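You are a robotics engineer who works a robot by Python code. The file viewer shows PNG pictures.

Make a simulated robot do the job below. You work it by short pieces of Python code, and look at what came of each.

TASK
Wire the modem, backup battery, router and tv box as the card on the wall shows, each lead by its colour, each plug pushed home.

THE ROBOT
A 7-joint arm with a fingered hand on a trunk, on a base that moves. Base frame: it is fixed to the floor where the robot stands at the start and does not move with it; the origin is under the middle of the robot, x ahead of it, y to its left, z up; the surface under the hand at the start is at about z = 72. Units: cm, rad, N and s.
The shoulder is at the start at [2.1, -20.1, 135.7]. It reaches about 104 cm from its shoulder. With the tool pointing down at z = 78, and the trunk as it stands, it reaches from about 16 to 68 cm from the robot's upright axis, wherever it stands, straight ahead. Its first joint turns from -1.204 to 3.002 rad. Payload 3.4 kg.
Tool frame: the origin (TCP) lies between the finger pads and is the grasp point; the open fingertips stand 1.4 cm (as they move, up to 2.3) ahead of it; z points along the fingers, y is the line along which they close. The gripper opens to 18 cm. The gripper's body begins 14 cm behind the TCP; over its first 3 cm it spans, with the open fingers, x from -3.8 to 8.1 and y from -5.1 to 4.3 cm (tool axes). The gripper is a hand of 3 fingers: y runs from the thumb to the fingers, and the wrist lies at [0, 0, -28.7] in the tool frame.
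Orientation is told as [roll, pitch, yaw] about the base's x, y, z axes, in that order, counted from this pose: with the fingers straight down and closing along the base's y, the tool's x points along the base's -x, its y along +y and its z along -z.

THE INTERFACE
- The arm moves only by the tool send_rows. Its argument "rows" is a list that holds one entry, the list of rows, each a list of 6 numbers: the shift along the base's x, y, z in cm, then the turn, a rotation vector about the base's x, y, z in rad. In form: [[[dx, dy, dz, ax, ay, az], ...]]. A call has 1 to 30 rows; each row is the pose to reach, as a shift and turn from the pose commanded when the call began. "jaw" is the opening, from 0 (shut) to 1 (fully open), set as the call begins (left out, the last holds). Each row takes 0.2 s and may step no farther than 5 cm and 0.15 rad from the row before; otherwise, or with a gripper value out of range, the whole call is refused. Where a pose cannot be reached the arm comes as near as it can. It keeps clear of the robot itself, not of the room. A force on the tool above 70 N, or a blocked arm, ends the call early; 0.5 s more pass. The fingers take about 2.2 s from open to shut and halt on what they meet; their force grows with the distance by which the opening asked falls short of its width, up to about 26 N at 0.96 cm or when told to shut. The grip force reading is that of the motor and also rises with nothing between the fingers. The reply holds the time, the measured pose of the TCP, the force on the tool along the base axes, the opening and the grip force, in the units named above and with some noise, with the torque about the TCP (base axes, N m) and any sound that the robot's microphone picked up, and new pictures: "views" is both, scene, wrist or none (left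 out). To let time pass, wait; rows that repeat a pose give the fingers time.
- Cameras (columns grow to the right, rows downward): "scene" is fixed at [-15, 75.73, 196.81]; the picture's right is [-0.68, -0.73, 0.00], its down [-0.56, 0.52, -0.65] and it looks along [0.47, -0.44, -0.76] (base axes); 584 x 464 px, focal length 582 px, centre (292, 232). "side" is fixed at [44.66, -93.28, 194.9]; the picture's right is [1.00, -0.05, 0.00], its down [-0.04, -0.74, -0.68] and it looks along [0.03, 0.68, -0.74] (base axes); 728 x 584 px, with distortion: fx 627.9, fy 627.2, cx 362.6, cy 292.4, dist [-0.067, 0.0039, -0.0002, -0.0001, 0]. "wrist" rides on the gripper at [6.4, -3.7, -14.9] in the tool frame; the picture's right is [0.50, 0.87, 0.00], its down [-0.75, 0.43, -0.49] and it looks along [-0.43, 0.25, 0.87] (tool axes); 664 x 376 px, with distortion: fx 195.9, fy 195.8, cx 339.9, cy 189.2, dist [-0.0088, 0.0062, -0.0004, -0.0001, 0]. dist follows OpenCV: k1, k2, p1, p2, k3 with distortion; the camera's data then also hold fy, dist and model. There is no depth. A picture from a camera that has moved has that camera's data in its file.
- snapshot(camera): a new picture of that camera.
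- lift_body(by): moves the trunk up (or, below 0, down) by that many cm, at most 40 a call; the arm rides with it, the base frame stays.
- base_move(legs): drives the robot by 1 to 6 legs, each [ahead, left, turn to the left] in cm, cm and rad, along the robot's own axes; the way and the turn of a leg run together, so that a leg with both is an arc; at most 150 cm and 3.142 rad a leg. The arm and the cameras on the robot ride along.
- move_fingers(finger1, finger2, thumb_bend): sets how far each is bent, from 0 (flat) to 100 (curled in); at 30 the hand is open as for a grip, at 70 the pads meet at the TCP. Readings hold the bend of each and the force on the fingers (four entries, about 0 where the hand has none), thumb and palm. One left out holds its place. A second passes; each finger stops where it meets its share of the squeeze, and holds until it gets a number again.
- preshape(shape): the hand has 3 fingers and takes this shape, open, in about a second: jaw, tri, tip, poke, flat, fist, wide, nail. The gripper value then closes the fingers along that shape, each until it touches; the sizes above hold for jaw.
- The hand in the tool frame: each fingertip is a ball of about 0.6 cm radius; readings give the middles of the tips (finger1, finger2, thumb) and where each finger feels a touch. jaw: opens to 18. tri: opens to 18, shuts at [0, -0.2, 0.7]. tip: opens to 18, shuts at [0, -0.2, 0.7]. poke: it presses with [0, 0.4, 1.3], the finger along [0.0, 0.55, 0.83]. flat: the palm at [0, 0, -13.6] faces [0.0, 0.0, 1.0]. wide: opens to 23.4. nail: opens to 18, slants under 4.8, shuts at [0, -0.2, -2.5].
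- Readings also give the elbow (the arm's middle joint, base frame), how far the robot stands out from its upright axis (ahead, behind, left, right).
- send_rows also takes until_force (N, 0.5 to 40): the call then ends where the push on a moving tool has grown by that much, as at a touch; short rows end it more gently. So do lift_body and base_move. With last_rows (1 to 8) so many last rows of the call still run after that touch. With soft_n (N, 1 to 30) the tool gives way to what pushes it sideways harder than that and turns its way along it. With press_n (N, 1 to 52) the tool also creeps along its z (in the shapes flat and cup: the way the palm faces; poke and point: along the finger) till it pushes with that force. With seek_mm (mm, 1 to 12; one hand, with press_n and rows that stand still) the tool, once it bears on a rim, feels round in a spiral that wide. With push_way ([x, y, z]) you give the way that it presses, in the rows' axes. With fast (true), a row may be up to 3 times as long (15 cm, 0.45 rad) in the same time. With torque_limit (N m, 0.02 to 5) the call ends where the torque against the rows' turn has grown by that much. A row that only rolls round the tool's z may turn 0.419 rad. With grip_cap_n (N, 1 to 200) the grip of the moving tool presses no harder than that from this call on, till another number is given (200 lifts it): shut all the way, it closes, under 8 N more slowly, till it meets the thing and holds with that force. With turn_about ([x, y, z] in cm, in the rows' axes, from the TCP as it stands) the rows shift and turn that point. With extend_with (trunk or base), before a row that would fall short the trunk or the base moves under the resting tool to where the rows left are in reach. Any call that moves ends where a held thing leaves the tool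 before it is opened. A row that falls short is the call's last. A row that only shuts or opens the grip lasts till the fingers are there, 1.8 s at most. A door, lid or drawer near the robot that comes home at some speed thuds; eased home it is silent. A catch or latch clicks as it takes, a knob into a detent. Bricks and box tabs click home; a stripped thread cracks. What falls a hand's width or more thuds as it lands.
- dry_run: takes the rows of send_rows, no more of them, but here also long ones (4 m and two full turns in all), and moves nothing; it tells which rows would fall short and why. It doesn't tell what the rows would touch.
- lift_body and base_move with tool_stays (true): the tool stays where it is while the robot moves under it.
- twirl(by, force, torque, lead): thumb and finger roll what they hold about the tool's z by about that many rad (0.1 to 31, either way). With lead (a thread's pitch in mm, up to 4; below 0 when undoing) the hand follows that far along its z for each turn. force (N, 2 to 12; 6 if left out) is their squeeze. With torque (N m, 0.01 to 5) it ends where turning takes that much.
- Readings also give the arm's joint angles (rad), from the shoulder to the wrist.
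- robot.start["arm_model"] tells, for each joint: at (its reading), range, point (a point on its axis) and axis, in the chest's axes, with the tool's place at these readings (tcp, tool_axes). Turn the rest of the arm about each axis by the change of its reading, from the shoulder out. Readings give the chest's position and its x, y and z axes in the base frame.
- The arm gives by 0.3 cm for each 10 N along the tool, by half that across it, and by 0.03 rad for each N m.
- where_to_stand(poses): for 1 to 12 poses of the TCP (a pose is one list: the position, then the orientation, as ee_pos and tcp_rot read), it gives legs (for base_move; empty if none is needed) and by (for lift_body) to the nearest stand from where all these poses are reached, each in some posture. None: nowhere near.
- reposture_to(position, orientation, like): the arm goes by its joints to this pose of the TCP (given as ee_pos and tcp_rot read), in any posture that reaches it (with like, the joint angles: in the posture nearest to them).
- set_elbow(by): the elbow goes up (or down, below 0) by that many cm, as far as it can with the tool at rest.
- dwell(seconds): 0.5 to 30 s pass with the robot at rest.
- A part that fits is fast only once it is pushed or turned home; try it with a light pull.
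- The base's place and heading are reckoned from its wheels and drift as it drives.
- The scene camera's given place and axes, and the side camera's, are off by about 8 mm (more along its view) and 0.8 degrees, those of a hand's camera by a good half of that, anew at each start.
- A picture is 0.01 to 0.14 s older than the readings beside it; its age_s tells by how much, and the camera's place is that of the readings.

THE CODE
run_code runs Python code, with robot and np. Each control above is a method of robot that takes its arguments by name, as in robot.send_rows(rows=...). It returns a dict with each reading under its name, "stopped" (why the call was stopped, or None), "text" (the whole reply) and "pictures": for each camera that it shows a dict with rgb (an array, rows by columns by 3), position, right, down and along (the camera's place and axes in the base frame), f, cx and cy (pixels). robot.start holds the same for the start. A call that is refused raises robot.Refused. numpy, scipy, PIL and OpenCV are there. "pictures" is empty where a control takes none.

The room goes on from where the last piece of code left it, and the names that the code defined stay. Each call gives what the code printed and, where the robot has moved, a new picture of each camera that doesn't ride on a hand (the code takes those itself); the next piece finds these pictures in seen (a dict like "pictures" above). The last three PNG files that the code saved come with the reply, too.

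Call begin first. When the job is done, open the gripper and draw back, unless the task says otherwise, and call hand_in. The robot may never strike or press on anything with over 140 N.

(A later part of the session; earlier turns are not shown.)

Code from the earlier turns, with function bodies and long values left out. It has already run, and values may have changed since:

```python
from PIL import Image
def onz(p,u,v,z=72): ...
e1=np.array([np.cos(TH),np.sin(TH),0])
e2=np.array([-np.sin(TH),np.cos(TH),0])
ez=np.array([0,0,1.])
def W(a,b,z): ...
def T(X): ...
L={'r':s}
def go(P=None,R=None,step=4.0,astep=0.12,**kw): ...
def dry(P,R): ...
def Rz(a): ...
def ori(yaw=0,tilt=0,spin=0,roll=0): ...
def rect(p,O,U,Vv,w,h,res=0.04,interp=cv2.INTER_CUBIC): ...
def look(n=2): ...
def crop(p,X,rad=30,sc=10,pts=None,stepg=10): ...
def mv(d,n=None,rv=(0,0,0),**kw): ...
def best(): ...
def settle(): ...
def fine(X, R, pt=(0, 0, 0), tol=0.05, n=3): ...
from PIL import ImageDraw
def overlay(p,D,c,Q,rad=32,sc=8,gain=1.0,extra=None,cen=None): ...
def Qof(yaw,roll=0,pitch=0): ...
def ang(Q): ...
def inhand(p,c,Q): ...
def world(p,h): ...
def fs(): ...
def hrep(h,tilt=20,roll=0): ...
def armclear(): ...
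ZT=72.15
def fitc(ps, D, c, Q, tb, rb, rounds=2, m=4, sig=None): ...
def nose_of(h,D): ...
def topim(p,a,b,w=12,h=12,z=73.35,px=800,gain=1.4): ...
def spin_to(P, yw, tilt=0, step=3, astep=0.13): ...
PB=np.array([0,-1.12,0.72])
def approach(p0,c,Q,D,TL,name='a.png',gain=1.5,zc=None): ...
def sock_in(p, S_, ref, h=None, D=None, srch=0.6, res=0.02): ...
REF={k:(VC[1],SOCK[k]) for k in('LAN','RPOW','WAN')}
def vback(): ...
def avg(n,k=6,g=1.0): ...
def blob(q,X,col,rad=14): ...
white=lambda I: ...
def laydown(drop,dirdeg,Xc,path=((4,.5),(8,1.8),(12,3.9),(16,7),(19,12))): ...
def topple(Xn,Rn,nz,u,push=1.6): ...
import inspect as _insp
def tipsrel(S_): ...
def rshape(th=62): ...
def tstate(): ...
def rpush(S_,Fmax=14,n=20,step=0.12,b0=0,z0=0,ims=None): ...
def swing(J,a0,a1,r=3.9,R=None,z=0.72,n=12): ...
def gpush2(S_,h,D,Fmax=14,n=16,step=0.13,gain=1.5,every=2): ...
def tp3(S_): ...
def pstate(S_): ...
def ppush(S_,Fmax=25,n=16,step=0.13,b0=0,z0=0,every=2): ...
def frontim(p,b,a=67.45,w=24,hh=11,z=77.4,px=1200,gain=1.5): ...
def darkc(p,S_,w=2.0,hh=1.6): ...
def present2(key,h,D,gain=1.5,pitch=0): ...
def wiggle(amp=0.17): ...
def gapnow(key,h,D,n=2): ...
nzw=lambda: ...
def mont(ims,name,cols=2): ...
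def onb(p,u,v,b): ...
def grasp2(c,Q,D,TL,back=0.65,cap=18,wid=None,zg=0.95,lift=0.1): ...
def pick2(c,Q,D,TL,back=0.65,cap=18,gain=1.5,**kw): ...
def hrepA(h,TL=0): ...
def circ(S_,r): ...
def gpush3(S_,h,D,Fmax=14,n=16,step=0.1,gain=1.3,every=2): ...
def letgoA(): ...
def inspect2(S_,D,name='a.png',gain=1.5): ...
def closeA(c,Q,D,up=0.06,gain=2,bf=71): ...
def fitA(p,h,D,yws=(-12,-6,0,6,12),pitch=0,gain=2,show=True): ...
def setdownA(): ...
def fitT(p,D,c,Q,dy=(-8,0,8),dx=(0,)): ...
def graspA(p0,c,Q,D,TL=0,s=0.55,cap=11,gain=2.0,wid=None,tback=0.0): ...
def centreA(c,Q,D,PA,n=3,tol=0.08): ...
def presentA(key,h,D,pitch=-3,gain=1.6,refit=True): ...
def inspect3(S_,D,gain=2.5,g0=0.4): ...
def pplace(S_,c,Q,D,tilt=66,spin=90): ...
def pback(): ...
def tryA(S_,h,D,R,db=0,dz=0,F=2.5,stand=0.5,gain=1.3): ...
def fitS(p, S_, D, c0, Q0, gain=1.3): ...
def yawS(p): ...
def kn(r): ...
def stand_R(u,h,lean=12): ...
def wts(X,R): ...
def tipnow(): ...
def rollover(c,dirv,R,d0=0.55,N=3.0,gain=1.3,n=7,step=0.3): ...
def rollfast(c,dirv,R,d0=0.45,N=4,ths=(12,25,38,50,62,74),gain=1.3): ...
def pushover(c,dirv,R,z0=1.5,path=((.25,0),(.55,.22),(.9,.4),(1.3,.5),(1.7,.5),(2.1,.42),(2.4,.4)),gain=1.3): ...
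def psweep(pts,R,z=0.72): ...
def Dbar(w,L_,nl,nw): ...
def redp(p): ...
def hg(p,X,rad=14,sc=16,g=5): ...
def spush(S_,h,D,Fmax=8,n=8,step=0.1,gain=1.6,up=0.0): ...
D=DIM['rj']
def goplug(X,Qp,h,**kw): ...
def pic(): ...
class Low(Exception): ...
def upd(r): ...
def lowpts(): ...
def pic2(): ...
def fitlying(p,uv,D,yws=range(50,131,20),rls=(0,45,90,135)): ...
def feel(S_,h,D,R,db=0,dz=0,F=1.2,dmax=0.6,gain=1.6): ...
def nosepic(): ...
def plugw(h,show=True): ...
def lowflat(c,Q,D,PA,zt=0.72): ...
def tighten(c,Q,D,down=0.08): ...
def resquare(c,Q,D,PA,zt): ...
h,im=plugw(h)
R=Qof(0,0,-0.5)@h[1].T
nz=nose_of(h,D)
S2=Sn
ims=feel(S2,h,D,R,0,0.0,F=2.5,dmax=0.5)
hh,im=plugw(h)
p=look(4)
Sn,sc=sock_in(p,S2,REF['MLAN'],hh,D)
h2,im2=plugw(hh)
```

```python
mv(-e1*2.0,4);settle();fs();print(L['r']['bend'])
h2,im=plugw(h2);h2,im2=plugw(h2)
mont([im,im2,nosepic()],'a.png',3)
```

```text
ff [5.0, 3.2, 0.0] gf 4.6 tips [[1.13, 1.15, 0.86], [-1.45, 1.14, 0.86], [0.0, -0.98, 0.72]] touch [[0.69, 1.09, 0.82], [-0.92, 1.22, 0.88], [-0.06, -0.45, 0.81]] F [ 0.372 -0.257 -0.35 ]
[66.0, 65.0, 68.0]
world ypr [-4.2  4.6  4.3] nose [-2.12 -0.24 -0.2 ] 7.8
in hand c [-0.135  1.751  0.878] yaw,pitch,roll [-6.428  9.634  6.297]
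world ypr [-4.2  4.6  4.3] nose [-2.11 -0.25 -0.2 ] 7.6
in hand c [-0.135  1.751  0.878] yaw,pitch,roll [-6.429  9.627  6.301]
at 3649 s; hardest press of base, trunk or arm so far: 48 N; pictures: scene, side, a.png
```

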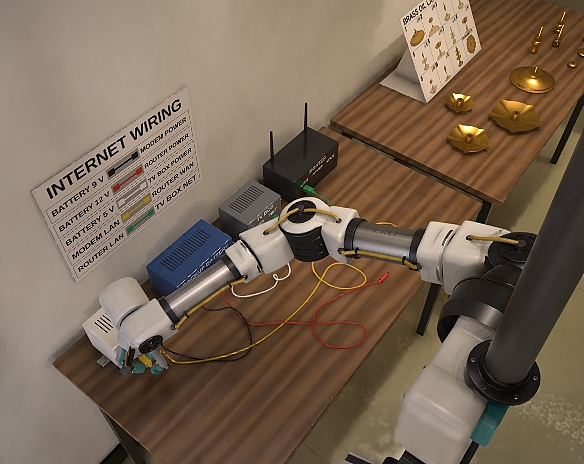

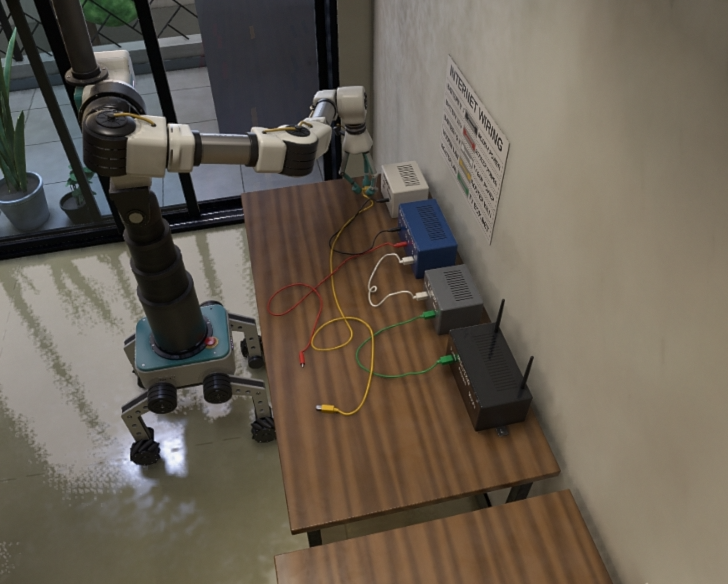

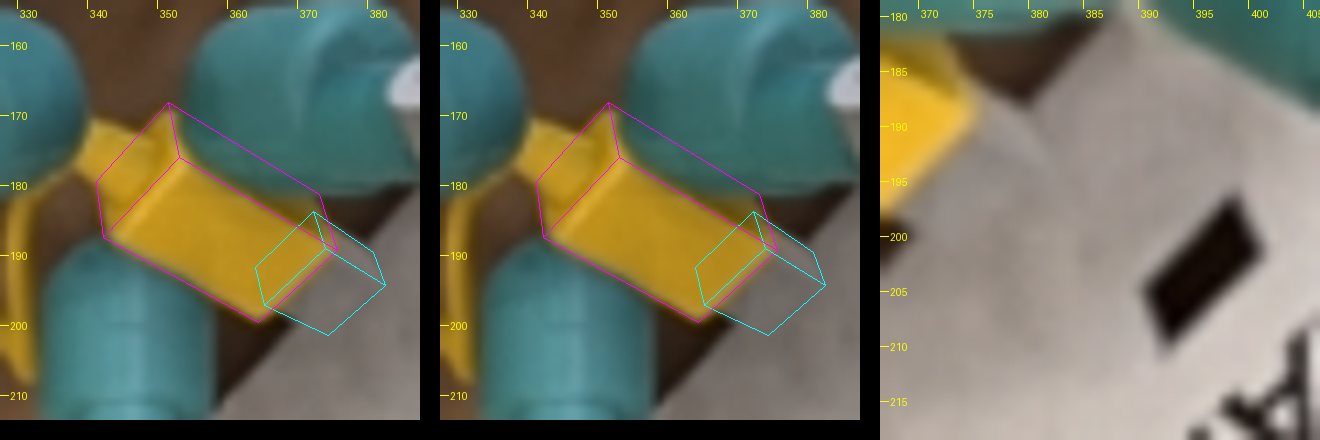

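```python
camT=np.array([6.4,-3.7,-14.9])
def slide(h,dz):
    u=h[0]-camT;return (h[0]+u*dz/u[2],h[1])
h=slide(h2,0.22);hrepA(h)
R=Qof(0,0,-0.5)@h[1].T;nz=nose_of(h,D)
go(S2-e1*1.6-R@nz,R,step=0.7);print(fine(S2-e1*1.0,R,nz));armclear()
p=look(4); Sn,sc=sock_in(p,S2,REF['MLAN'],h,D);print(T(Sn-S2),sc);S2=Sn
hh,im=plugw(h);fs()
def facepic(p,S_,g=2.0):
    a=rect(p,S_,-e2,-ez,3.0,3.0,0.008)*g
    im=Image.fromarray(np.clip(a,0,255).astype(np.uint8));dr=ImageDraw.Draw(im);n=im.size[0]/2
    for w_,t_,col in [(D['nw']+.1,D['nt']+.1,(0,255,0))]:
        dr.rectangle([n-w_/2/.008,n-t_/2/.008,n+w_/2/.008,n+t_/2/.008],outline=col)
    return im
print(type(im))
mont([im,nosepic(),facepic(p,S2)],'a.png',3)
```

```text
in hand c [-0.226  1.827  1.098] yaw,pitch,roll [-6.429  9.627  6.301]
[ 0.024  0.23  -0.086]
arm clear: table 26.7 wall 21.0 elbow [ 38.45   20.907 113.733]
[-0.    0.06 -0.02] 0.94779176
world ypr [ 0.9 -0.7  0.3] nose [-0.96  0.17  0.03] 7.6
in hand c [-0.212  1.834  1.098] yaw,pitch,roll [-5.523  9.503  6.763]
ff [4.9, 3.1, 0.0] gf 4.9 tips [[1.13, 1.15, 0.86], [-1.45, 1.14, 0.86], [0.0, -1.0, 0.74]] touch [[0.65, 1.06, 0.79], [-0.82, 1.15, 0.95], [-0.1, -0.47, 0.77]] F [-0.116 -0.082 -0.07 ]
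<class 'PIL.Image.Image'>
at 3657 s; hardest press of base, trunk or arm so far: 48 N; pictures: scene, side, a.png
```

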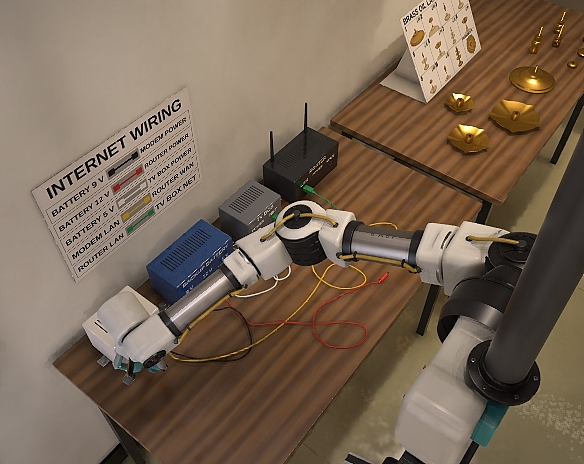

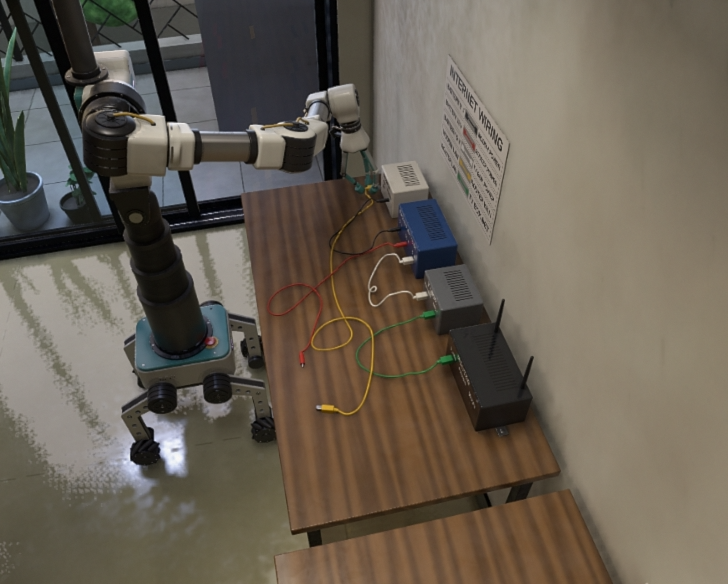

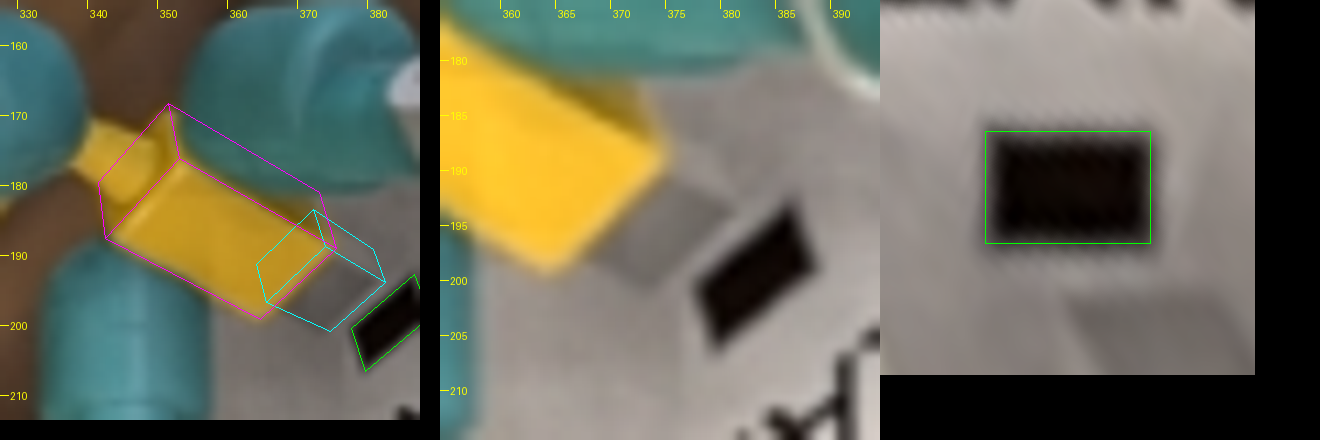

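```python
h=hh
ims=feel(S2,h,D,R,0.0,0.0,F=1.3,dmax=0.5)
p=look(4)
mont(ims+[facepic(p,S2)],'a.png',3)
```

```text
[-0.23  0.08 -0.09] [ 0.1 -0.2  0.1] [5.0, 3.1] 2.2 
[-0.15 -0.09  0.02] [ 0.  -0.  -0.1] [4.9, 3.0] 2.2 
[-0.07  0.02 -0.07] [-0.3  0.1  0.2] [4.6, 3.2] 1.9 
[ 0.05  0.07 -0.05] [-0.3  0.2  0. ] [1.3, 1.4] 0.5 
[0.13 0.06 0.06] [-0.4 -0.1 -0. ] [1.2, 1.1] 0.1 
[0.2  0.09 0.06] [-0.1  0.2  0.3] [1.2, 1.2] 0.0 
[ 0.36 -0.06  0.  ] [-0.  -0.1 -0.1] [1.2, 1.2] 0.2 
[ 0.46  0.08 -0.1 ] [-0.2  0.1 -0.2] [1.2, 1.2] 0.1 
[ 0.56 -0.06 -0.01] [-0.5 -0.1 -0.1] [1.2, 1.2] 0.0 
ff [1.3, 1.2, 0.0] gf 1.0 tips [[1.2, 1.15, 0.96], [-1.16, 0.87, 0.79], [0.05, -1.31, 0.78]] touch [[0.64, 1.04, 0.91], [-0.89, 0.87, 0.93], None] F [-0.177  0.091 -0.19 ]
at 3674 s; hardest press of base, trunk or arm so far: 48 N; pictures: scene, side, a.png
```

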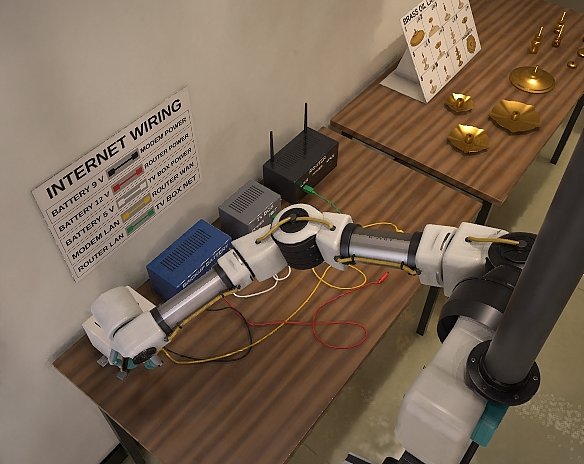

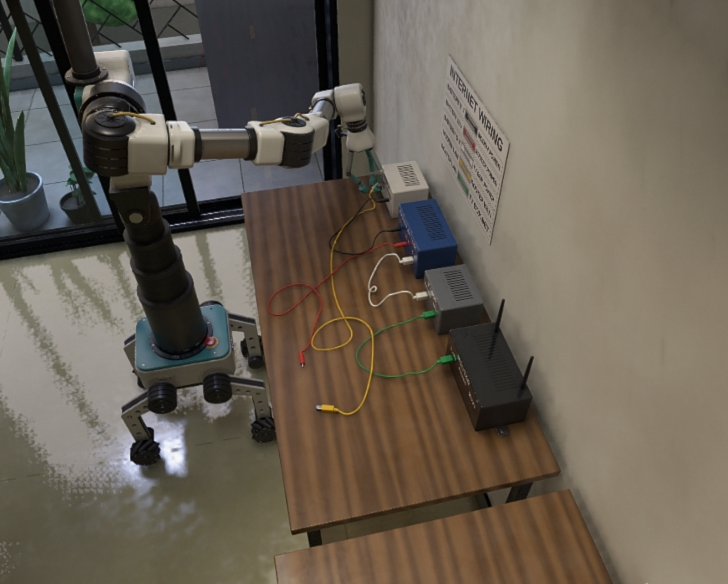

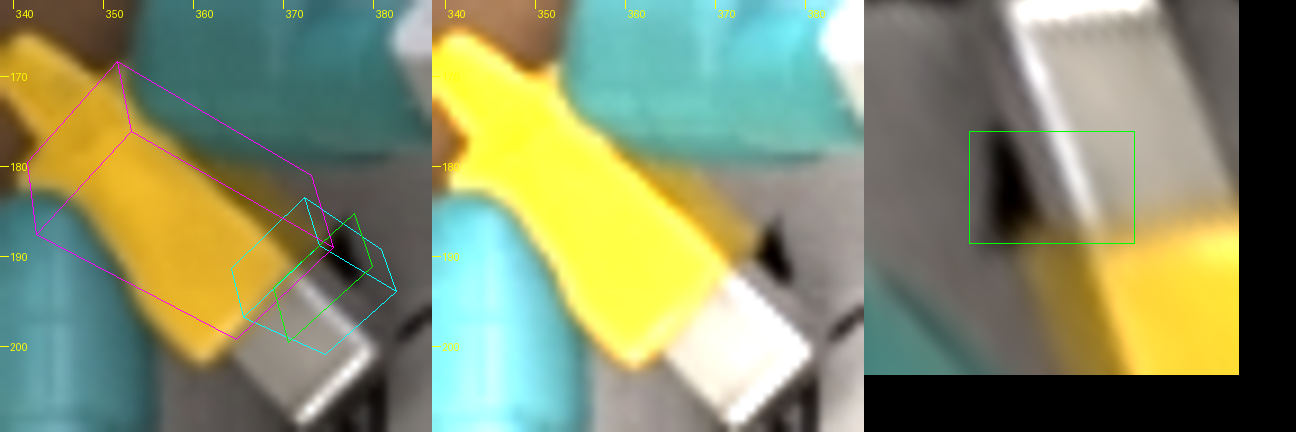

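```python
mv(-e1*0.6,4);mv(-e1*2.4,8);settle();fs()
p=look(3);mont([crop(dict(p,rgb=p['rgb']*1.5),world(p,h)[0],40,7)],'a.png',1)
```

```text
ff [1.2, 1.2, 0.0] gf 0.6 tips [[1.2, 1.15, 0.96], [-1.16, 0.87, 0.79], [0.05, -1.31, 0.78]] touch [[0.71, 1.0, 0.92], [-0.84, 0.98, 0.88], None] F [ 0.129 -0.073 -0.06 ]
at 3679 s; hardest press of base, trunk or arm so far: 48 N; pictures: scene, side, a.png
```

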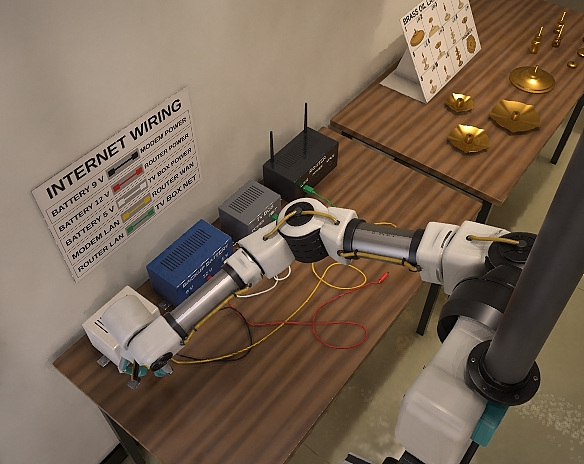

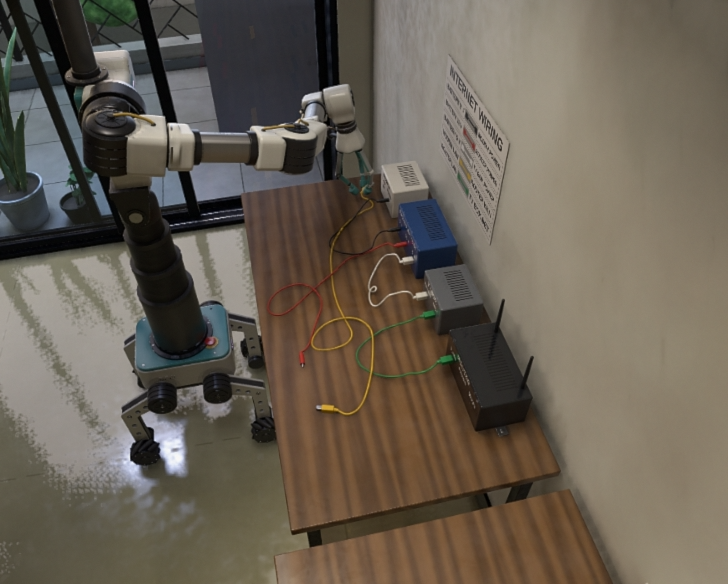

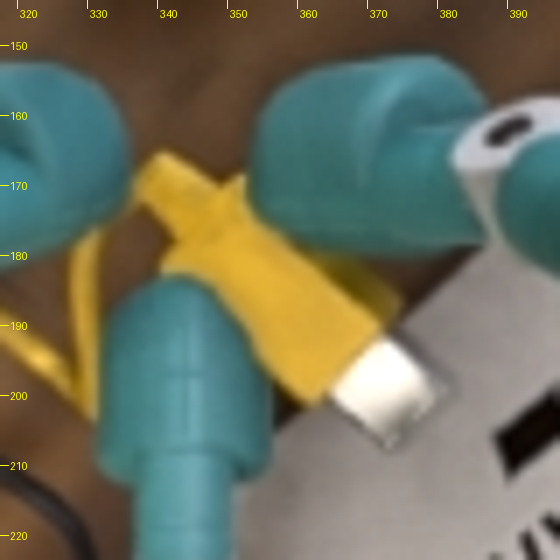

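```python
PA=np.array([0,1.0,0.85])
R=ori(0,0,-90);P,Rt=best();print(T(P+Rt@PA))
go(W(57.5,47.7,ZT+3.0)-R@PA,R,step=0.5,astep=0.04);settle();fs();armclear()
ims=[]
for z in (2.0,1.5,1.1,0.85,0.72):
    P,Rt=best();mv(ez*(z-(T(P+Rt@PA)[2]-ZT)),4);settle();fs()
    p=look(2);ims.append(crop(dict(p,rgb=p['rgb']*1.3),p['Pt']+p['Rt']@PA,40,5))
mont(ims,'a.png',3)
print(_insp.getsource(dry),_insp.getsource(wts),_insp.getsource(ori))
```

```text
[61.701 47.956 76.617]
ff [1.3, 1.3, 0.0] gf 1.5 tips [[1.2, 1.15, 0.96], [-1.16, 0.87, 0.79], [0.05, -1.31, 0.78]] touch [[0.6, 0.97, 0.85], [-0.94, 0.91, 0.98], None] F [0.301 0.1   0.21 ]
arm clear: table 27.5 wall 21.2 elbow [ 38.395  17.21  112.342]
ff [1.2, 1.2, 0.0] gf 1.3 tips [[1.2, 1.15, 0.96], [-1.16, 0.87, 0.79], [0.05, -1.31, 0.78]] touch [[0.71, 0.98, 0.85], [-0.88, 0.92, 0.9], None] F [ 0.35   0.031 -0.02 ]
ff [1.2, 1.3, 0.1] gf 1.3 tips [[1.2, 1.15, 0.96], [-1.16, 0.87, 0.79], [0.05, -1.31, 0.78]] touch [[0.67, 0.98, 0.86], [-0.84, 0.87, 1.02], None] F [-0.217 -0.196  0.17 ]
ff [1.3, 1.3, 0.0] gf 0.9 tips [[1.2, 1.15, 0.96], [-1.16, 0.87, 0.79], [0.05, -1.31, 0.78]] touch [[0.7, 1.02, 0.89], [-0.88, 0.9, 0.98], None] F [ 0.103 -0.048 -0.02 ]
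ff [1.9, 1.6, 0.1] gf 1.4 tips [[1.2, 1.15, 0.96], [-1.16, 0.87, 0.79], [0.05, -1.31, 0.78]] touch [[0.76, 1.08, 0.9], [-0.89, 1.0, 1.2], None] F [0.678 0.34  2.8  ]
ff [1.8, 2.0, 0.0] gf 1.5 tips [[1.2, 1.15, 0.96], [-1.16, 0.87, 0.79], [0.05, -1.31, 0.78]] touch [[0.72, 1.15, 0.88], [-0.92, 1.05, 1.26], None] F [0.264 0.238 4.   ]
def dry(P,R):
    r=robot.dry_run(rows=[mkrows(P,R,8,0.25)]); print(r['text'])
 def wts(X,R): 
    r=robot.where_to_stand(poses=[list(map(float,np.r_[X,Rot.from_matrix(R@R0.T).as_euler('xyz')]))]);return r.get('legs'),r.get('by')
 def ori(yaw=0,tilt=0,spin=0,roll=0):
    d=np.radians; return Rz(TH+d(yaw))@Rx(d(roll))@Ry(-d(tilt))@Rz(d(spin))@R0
at 3695 s; hardest press of base, trunk or arm so far: 48 N; pictures: scene, side, a.png
```

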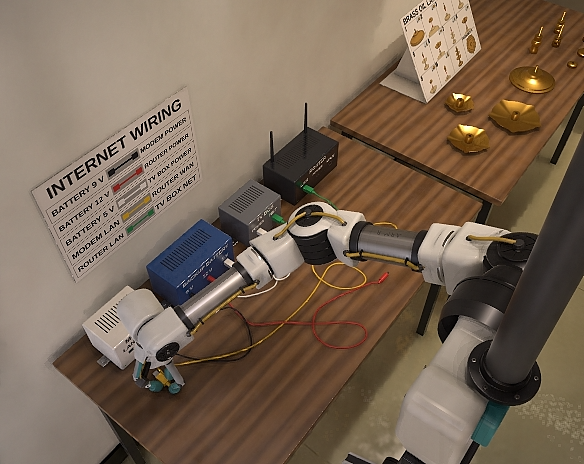

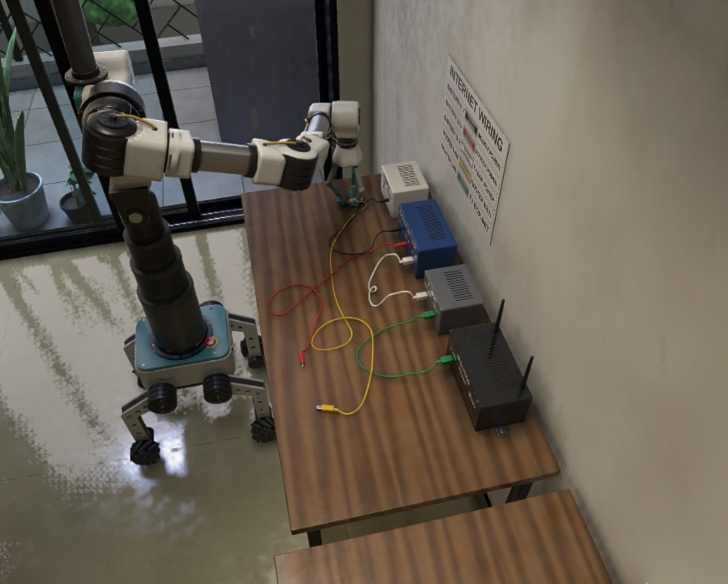

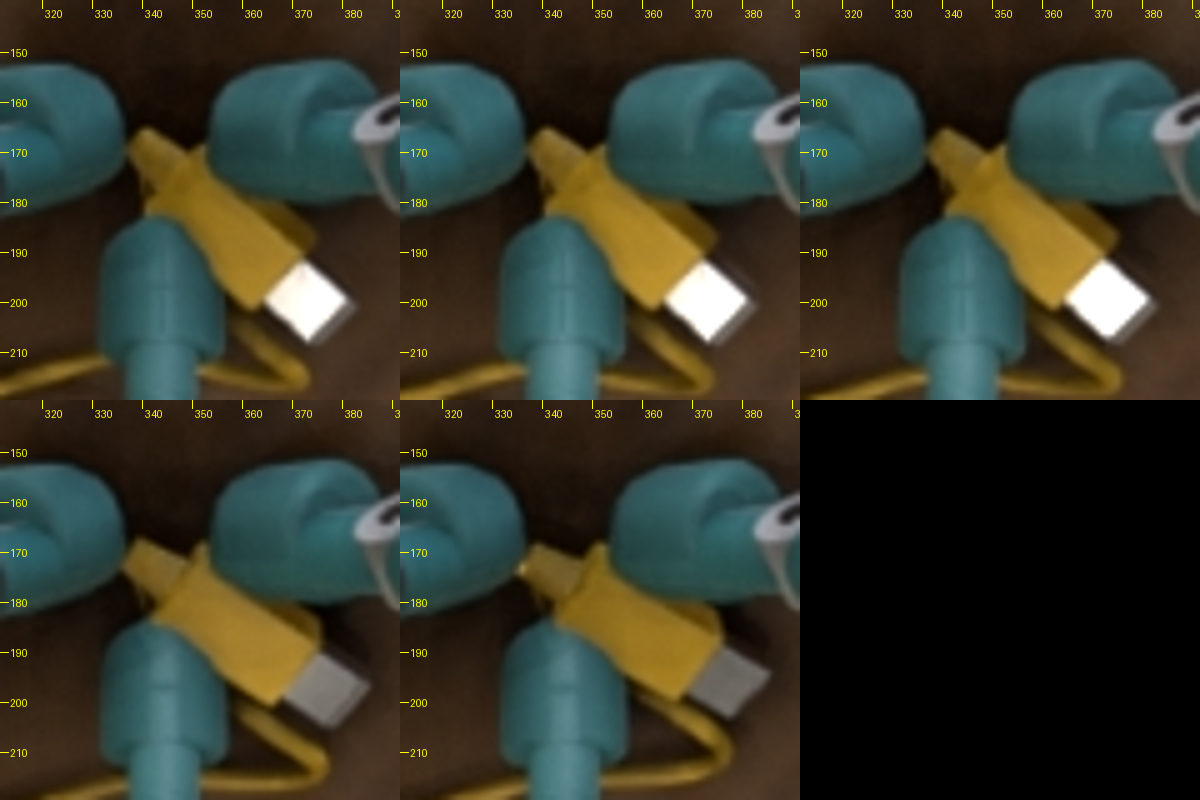

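```python
print(L['r']['bend'])
upd(robot.move_fingers(finger1=68.8,finger2=68.8));settle();fs();print(L['r']['bend'])
mv(ez*1.5,5);settle();fs()
p=look(2);ims=[crop(dict(p,rgb=p['rgb']*1.5),p['Pt']+p['Rt']@PA,40,5)]
mv(ez*4,8);settle();fs()
p=look(2);ims.append(crop(dict(p,rgb=p['rgb']*1.5),p['Pt']+p['Rt']@PA,100,2))
mont(ims,'a.png',2)
```

```text
[65.0, 67.0, 67.0]
ff [2.8, 2.2, 0.0] gf 2.7 tips [[1.21, 0.68, 0.7], [-1.09, 0.65, 0.57], [-0.04, -1.23, 0.75]] touch [[0.77, 0.71, 0.8], [-0.85, 0.79, 1.0], None] F [-0.642 -0.072  2.69 ]
[67.0, 67.0, 67.0]
ff [3.8, 4.0, 0.0] gf 4.4 tips [[1.02, 0.54, 0.77], [-1.18, 0.32, 0.88], [-0.01, -1.48, 0.85]] touch [[0.6, 0.44, 0.71], [-1.01, 0.4, 0.96], [-0.12, -0.81, 0.82]] F [-0.184  0.286  0.24 ]
ff [3.8, 3.9, 0.0] gf 4.3 tips [[1.02, 0.54, 0.77], [-1.18, 0.32, 0.88], [-0.01, -1.48, 0.85]] touch [[0.57, 0.39, 0.84], [-0.96, 0.41, 0.99], [-0.15, -0.79, 0.83]] F [-0.176 -0.315 -0.16 ]
at 3704 s; hardest press of base, trunk or arm so far: 48 N; pictures: scene, side, a.png
```

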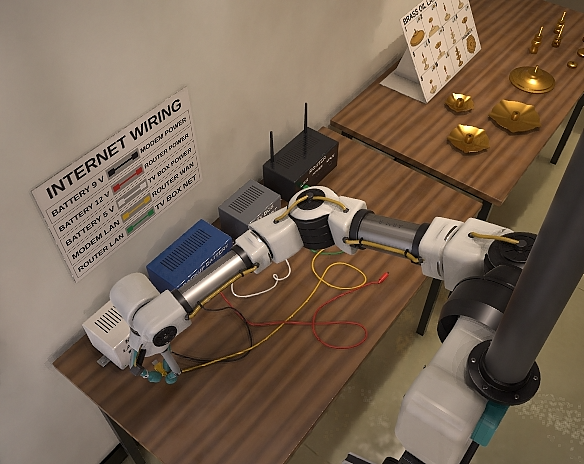

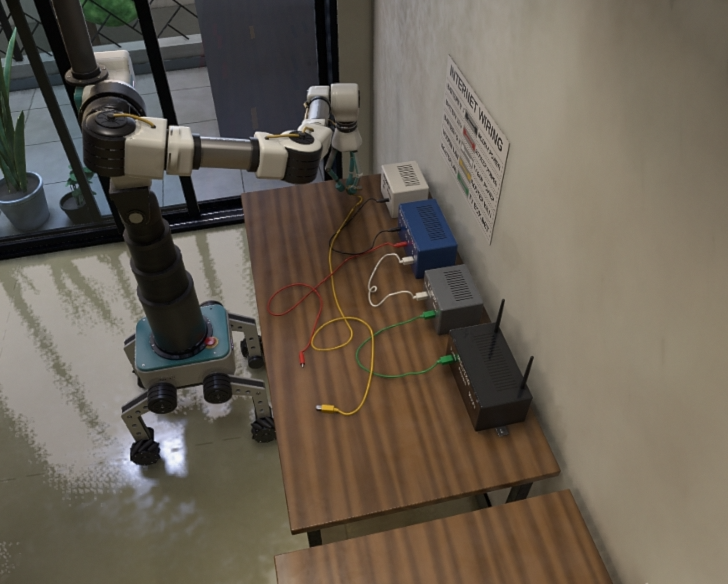

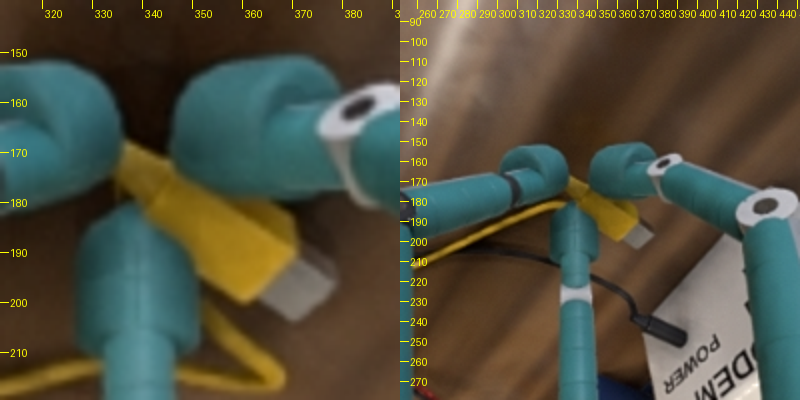

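```python
p=look(4);res=[]
for rl in (-60,-30,0,30,60,90):
  for pt in (-20,0):
    c0=p['Pt']+p['Rt']@np.array([0,1.3,0.85])
    c_,Q_,e=fitc([p],D,c0,Qof(0,rl,pt),[p['Rt'][:,0],p['Rt'][:,1]],np.eye(3),rounds=3);res.append((e,c_,Q_))
res.sort(key=lambda k:k[0])
for e,c_,Q_ in res[:6]: print(round(e,1),inhand(p,c_,Q_)[0],ang(Q_))
mont([overlay(p,D,r_[1],r_[2],26,8,1.5) for r_ in res[:2]]+[crop(dict(p,rgb=p['rgb']*1.8),res[0][1],26,8)],'a.png',3)
```

```text
8.5 [-0.301  1.44   0.85 ] [-7.912  1.142  9.157]
8.5 [-0.308  1.44   0.85 ] [-8.029  1.237  7.701]
8.5 [-0.308  1.441  0.85 ] [-8.122  1.286  7.782]
8.5 [-0.308  1.443  0.85 ] [-8.016  1.369  8.281]
8.9 [0.323 1.513 0.85 ] [ 5.58  -8.713 46.244]
9.2 [-0.213  1.372  0.85 ] [ -7.076   5.096 -90.05 ]
at 3705 s; hardest press of base, trunk or arm so far: 48 N; pictures: scene, side, a.png
```

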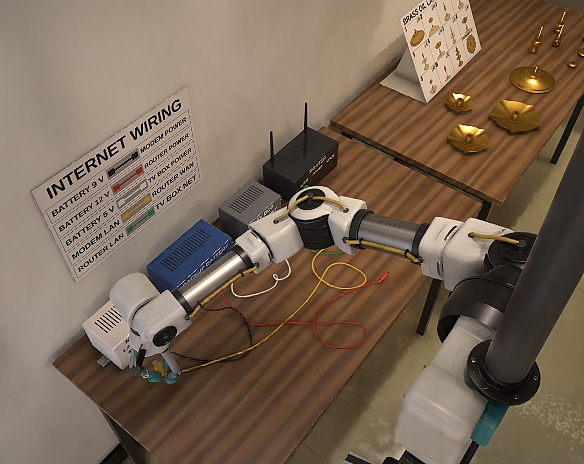

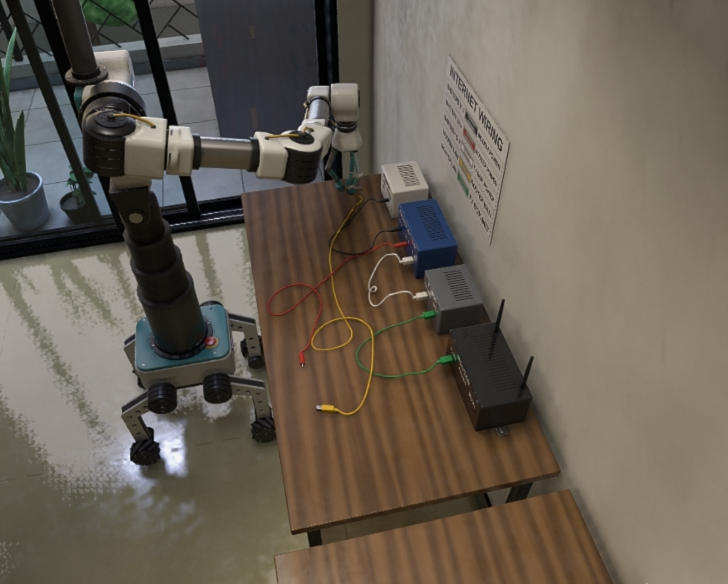

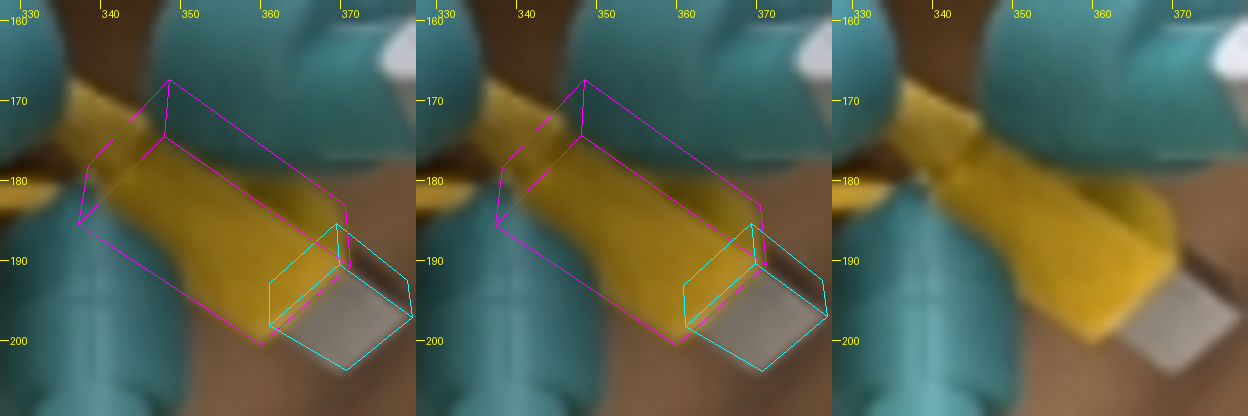

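```python
h=inhand(p,res[0][1],res[0][2])
P,Rt=best();print(T(P+Rt@h[0]))
go(W(60.0,50.5,ZT+1.6)-Rt@h[0],Rt,step=0.5);settle();fs()
p=look(2);ims=[crop(dict(p,rgb=p['rgb']*1.5),p['Pt']+p['Rt']@h[0],60,3)]
for k in range(10):
    mv(-ez*0.12,1);r=upd(robot.dwell(seconds=0.5));P,Rt=best();z=T(P+Rt@h[0])[2]-ZT;print(round(z,2),np.round(r['mean force'],1))
    if r['mean force'][2]>1.0 or z<0.55: break
p=look(2);ims.append(crop(dict(p,rgb=p['rgb']*1.5),p['Pt']+p['Rt']@h[0],60,3))
mont(ims,'a.png',2)
```

```text
[58.013 47.415 78.226]
ff [3.9, 4.0, 0.1] gf 4.2 tips [[1.02, 0.54, 0.77], [-1.18, 0.32, 0.88], [-0.01, -1.48, 0.85]] touch [[0.55, 0.38, 0.79], [-1.01, 0.41, 1.0], [-0.13, -0.84, 0.82]] F [ 0.093  0.42  -0.45 ]
1.48 [-0.5 -0.1 -0.2]
1.32 [ 0.3  0.2 -0.1]
1.25 [ 0.1 -0.3  0. ]
1.07 [-0.2  0.1 -0.2]
0.91 [ 0.1  0.4 -0.4]
0.83 [0.  0.2 1.2]
at 3717 s; hardest press of base, trunk or arm so far: 48 N; pictures: scene, side, a.png
```

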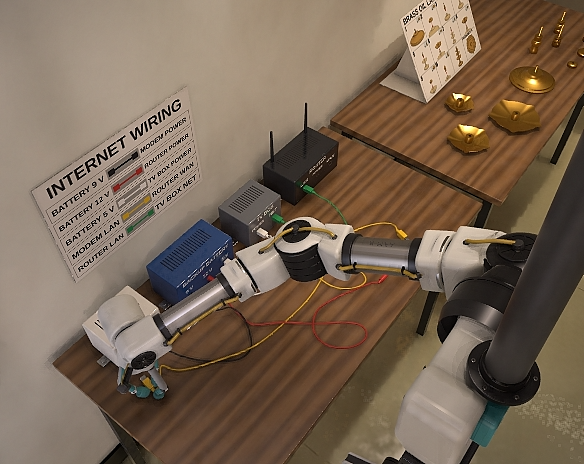

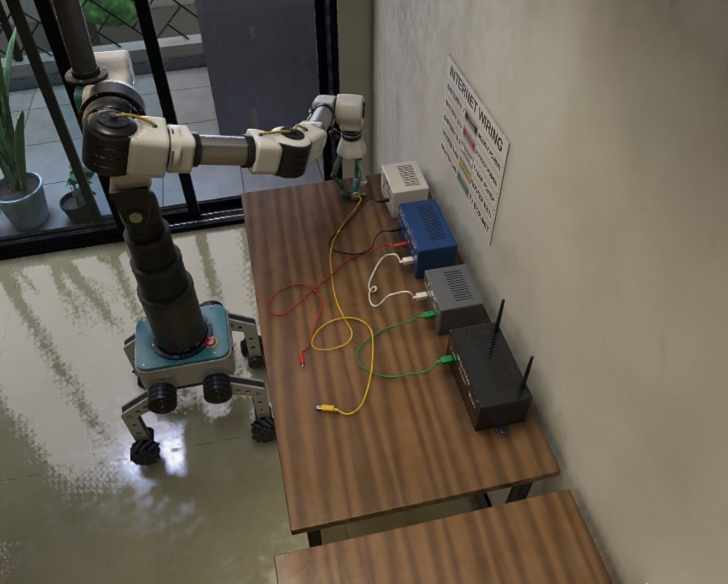

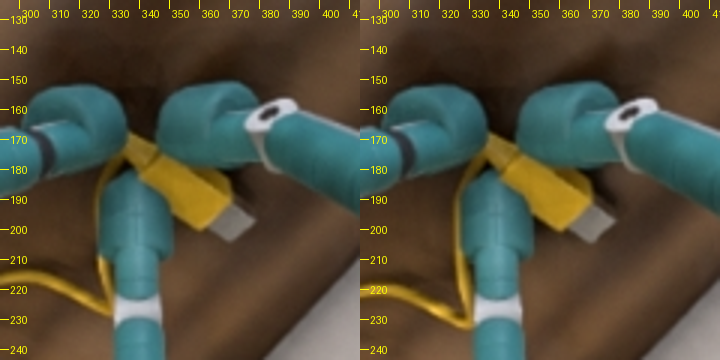

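```python
mv(ez*0.5,2);P,Rt=best()
Rn=Rz(np.radians(50))@Rt
go(W(59.5,54.0,ZT+1.35)-Rn@h[0],Rn,step=0.5,astep=0.06);settle();fs();armclear()
p=look(2);ims=[crop(dict(p,rgb=p['rgb']*1.5),p['Pt']+p['Rt']@h[0],60,3)]
for k in range(10):
    mv(-ez*0.12,1);r=upd(robot.dwell(seconds=0.5));P,Rt=best();z=T(P+Rt@h[0])[2]-ZT;print(round(z,2),np.round(r['mean force'],1))
    if r['mean force'][2]>1.0 or z<0.55: break
p=look(2);ims.append(crop(dict(p,rgb=p['rgb']*1.5),p['Pt']+p['Rt']@h[0],60,3))
mont(ims,'a.png',2)
```

```text
ff [3.9, 4.1, 0.0] gf 4.4 tips [[0.88, 0.49, 0.81], [-1.18, 0.32, 0.88], [-0.01, -1.48, 0.85]] touch [[0.56, 0.43, 0.78], [-0.99, 0.41, 1.0], [-0.2, -0.74, 0.97]] F [ 0.019 -0.064  0.22 ]
arm clear: table 26.0 wall 19.4 elbow [ 37.335  24.971 112.711]
1.24 [ 0.1  0.  -0.1]
1.22 [0.1 0.2 0. ]
1.09 [-0.1 -0.3 -0.2]
1.02 [-0.2 -0.2 -0.4]
0.74 [-0.1 -0.3  0.6]
0.71 [-0.2 -0.8  2.1]
at 3730 s; hardest press of base, trunk or arm so far: 48 N; pictures: scene, side, a.png
```

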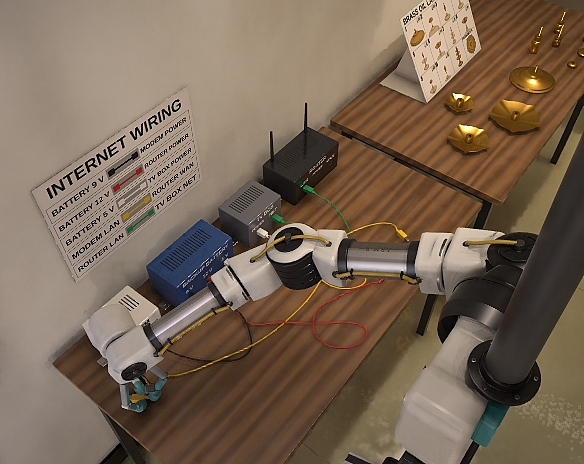

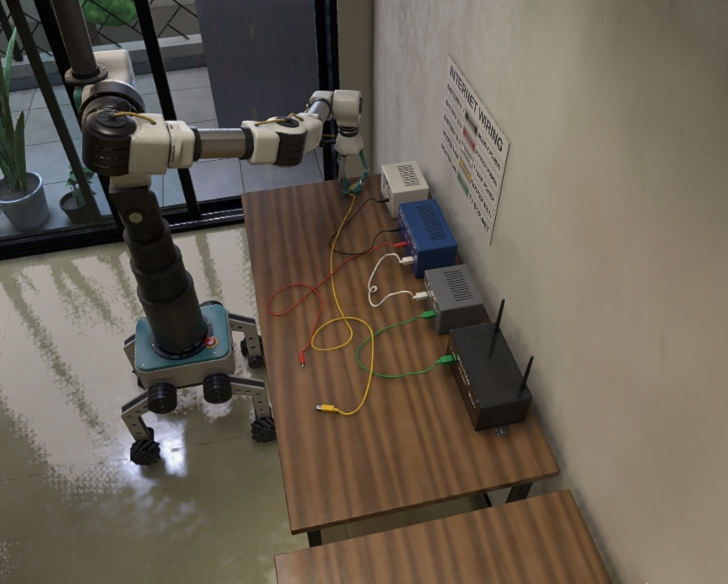

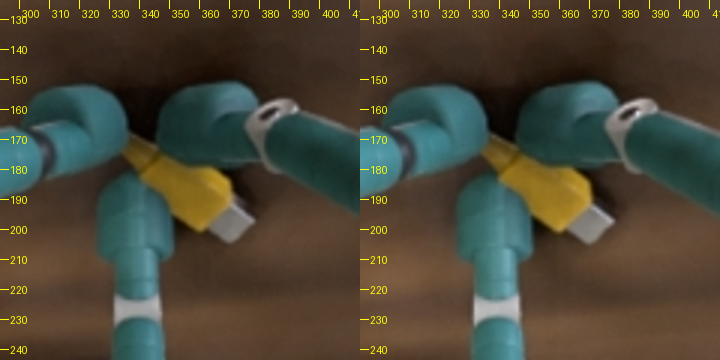

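```python
print(wts(W(58.5,54.5,73.6),ori(43,25,0)),wts(W(65,48.8,77.2),ori(0,25,0)),wts(W(65,48.8,77.2),ori(0,15,0)))
upd(robot.move_fingers(thumb_bend=63));settle()
upd(robot.move_fingers(finger1=64.5,finger2=64.5));settle();fs()
upd(robot.move_fingers(finger1=61,finger2=61));settle();fs()
mv(ez*3,6);p=look(3)
c=W(59.5,54,ZT+0.6);c,Q,e=fitc([p],D,c,Qof(43),[e1,e2],np.eye(3),rounds=3);print(T(c),ang(Q),e)
mont([overlay(p,D,c,Q,34,6,1.8),topim(p,58,52,14,14,ZT+.6,408,1.8)],'a.png',2)
```

```text
([], -10.0) ([], -10.0) ([], -20.0)
ff [0.1, 0.1, 0.0] gf 0.1 tips [[1.71, 0.97, 0.77], [-1.84, 0.96, 0.67], [0.02, -2.23, 0.82]] touch None F [ 0.161  0.053 -0.25 ]
ff [0.0, 0.0, 0.1] gf 0.0 tips [[2.33, 1.28, 0.67], [-2.29, 1.22, 0.75], [0.03, -2.22, 0.79]] touch None F [-0.119 -0.162 -0.18 ]
[59.537 53.834 72.75 ] [43.812 -0.908  0.725] 8.740259367816027
at 3738 s; hardest press of base, trunk or arm so far: 48 N; pictures: scene, side, a.png
```

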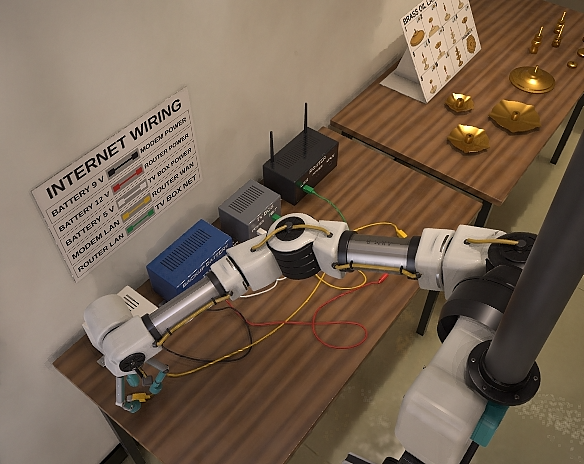

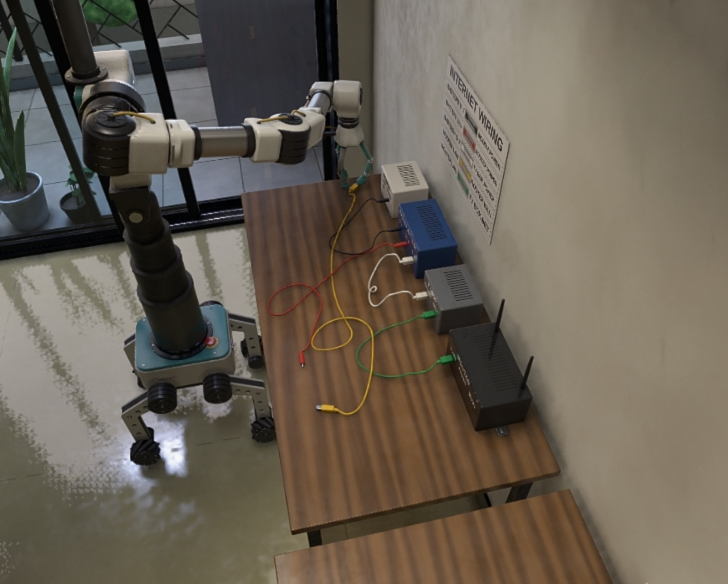

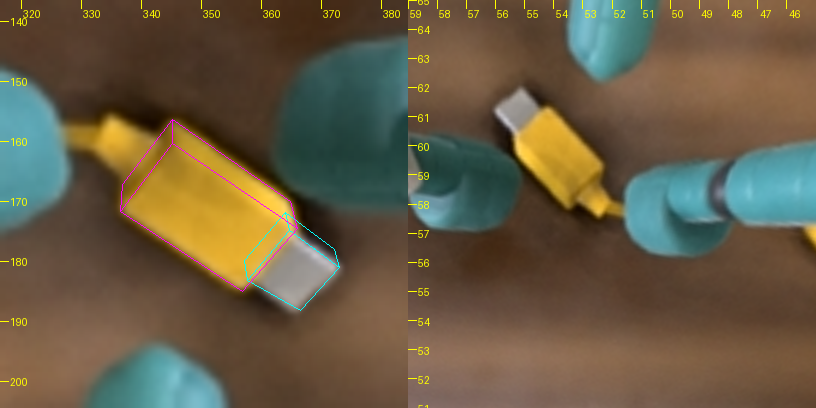

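```python
mv(ez*4,4);settle()
print(L['r']['joint angles'],L['r']['stands out'],L['r']['robot x, y, heading'])
print([j['range'] for j in robot.start['arm_model']['joints']] if 'joints' in robot.start['arm_model'] else robot.start['arm_model'].keys())
dry(W(58.5,54.5,73.6),ori(43,25,0));dry(W(65,48.8,77.2),ori(0,25,0));dry(W(65,48.8,77.2),ori(0,30,0))
ps=seen['side']
for uv in [(10,258),(100,248),(230,233)]: print(T(onz(ps,*uv,0)))
```

```text
[1.391, -0.138, -1.681, 1.112, 1.41, -1.407, 0.401] [67.1, 27.3, 26.7, 26.8] [-7.41, 33.77, 0.161]
dict_keys(['at', 'range', 'point', 'axis', 'slides', 'tcp', 'tool_axes'])
every row is in reach
fingertips at the last pose, as now bent (base frame): [[46.2, 63.1, 72.0], [48.7, 66.4, 74.0], [50.2, 62.6, 73.0]]
every row is in reach
fingertips at the last pose, as now bent (base frame): [[53.7, 60.2, 75.6], [57.8, 60.9, 77.6], [56.3, 57.1, 76.6]]
every row is in reach
fingertips at the last pose, as now bent (base frame): [[53.8, 60.2, 75.5], [57.8, 60.9, 77.8], [56.4, 57.1, 76.6]]
[-84.588 130.596   0.   ]
[-43.969 128.031   0.   ]
[ 15.225 124.939   0.   ]
at 3739 s; hardest press of base, trunk or arm so far: 48 N; pictures: scene, side
```

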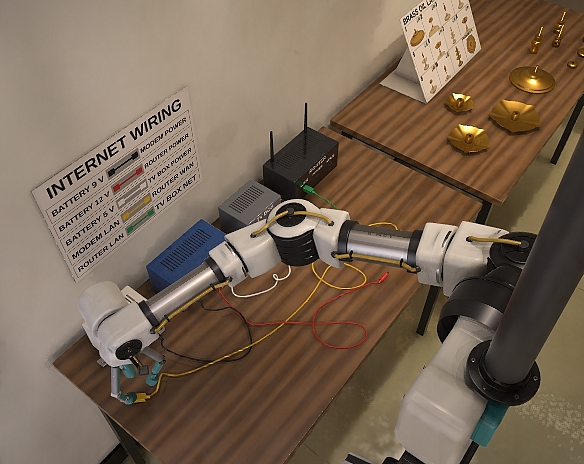

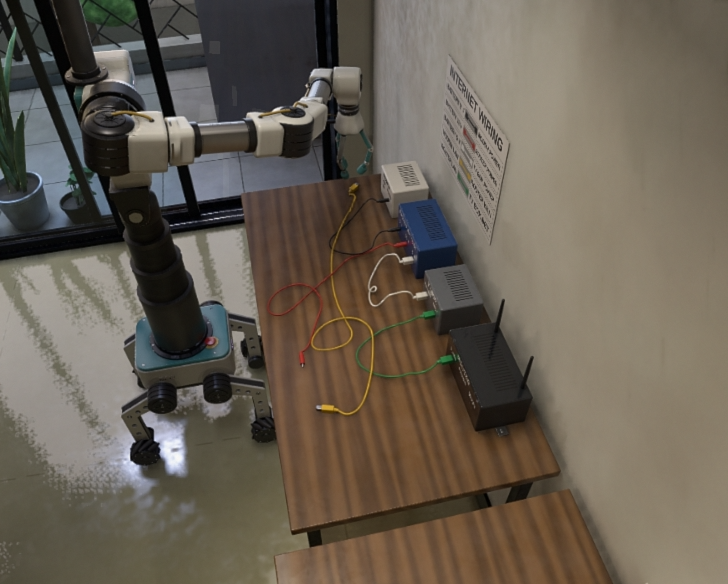

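```python
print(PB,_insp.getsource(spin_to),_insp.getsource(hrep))
PB=np.array([0,-0.35-D['w']/2,0.72])
c1,Q1,ims=approach(p,c,Q,D,25)
mont(ims,'a.png',2)
```

```text
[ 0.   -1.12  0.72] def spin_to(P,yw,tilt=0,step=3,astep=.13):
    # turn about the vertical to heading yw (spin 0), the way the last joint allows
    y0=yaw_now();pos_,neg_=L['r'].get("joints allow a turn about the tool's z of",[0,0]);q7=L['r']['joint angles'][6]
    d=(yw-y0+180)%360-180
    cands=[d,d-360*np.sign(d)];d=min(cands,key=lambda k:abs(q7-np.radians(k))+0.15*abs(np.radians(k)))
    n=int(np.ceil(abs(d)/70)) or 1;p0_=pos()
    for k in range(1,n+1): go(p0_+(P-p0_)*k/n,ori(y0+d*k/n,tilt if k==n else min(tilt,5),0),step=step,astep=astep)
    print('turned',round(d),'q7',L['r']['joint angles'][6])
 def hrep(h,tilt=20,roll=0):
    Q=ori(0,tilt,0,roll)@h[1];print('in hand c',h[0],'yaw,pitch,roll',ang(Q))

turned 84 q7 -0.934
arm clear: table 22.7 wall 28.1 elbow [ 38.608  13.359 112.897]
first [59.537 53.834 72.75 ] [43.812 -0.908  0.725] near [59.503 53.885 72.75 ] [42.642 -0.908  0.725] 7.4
at 3747 s; hardest press of base, trunk or arm so far: 48 N; pictures: scene, side, a.png
```

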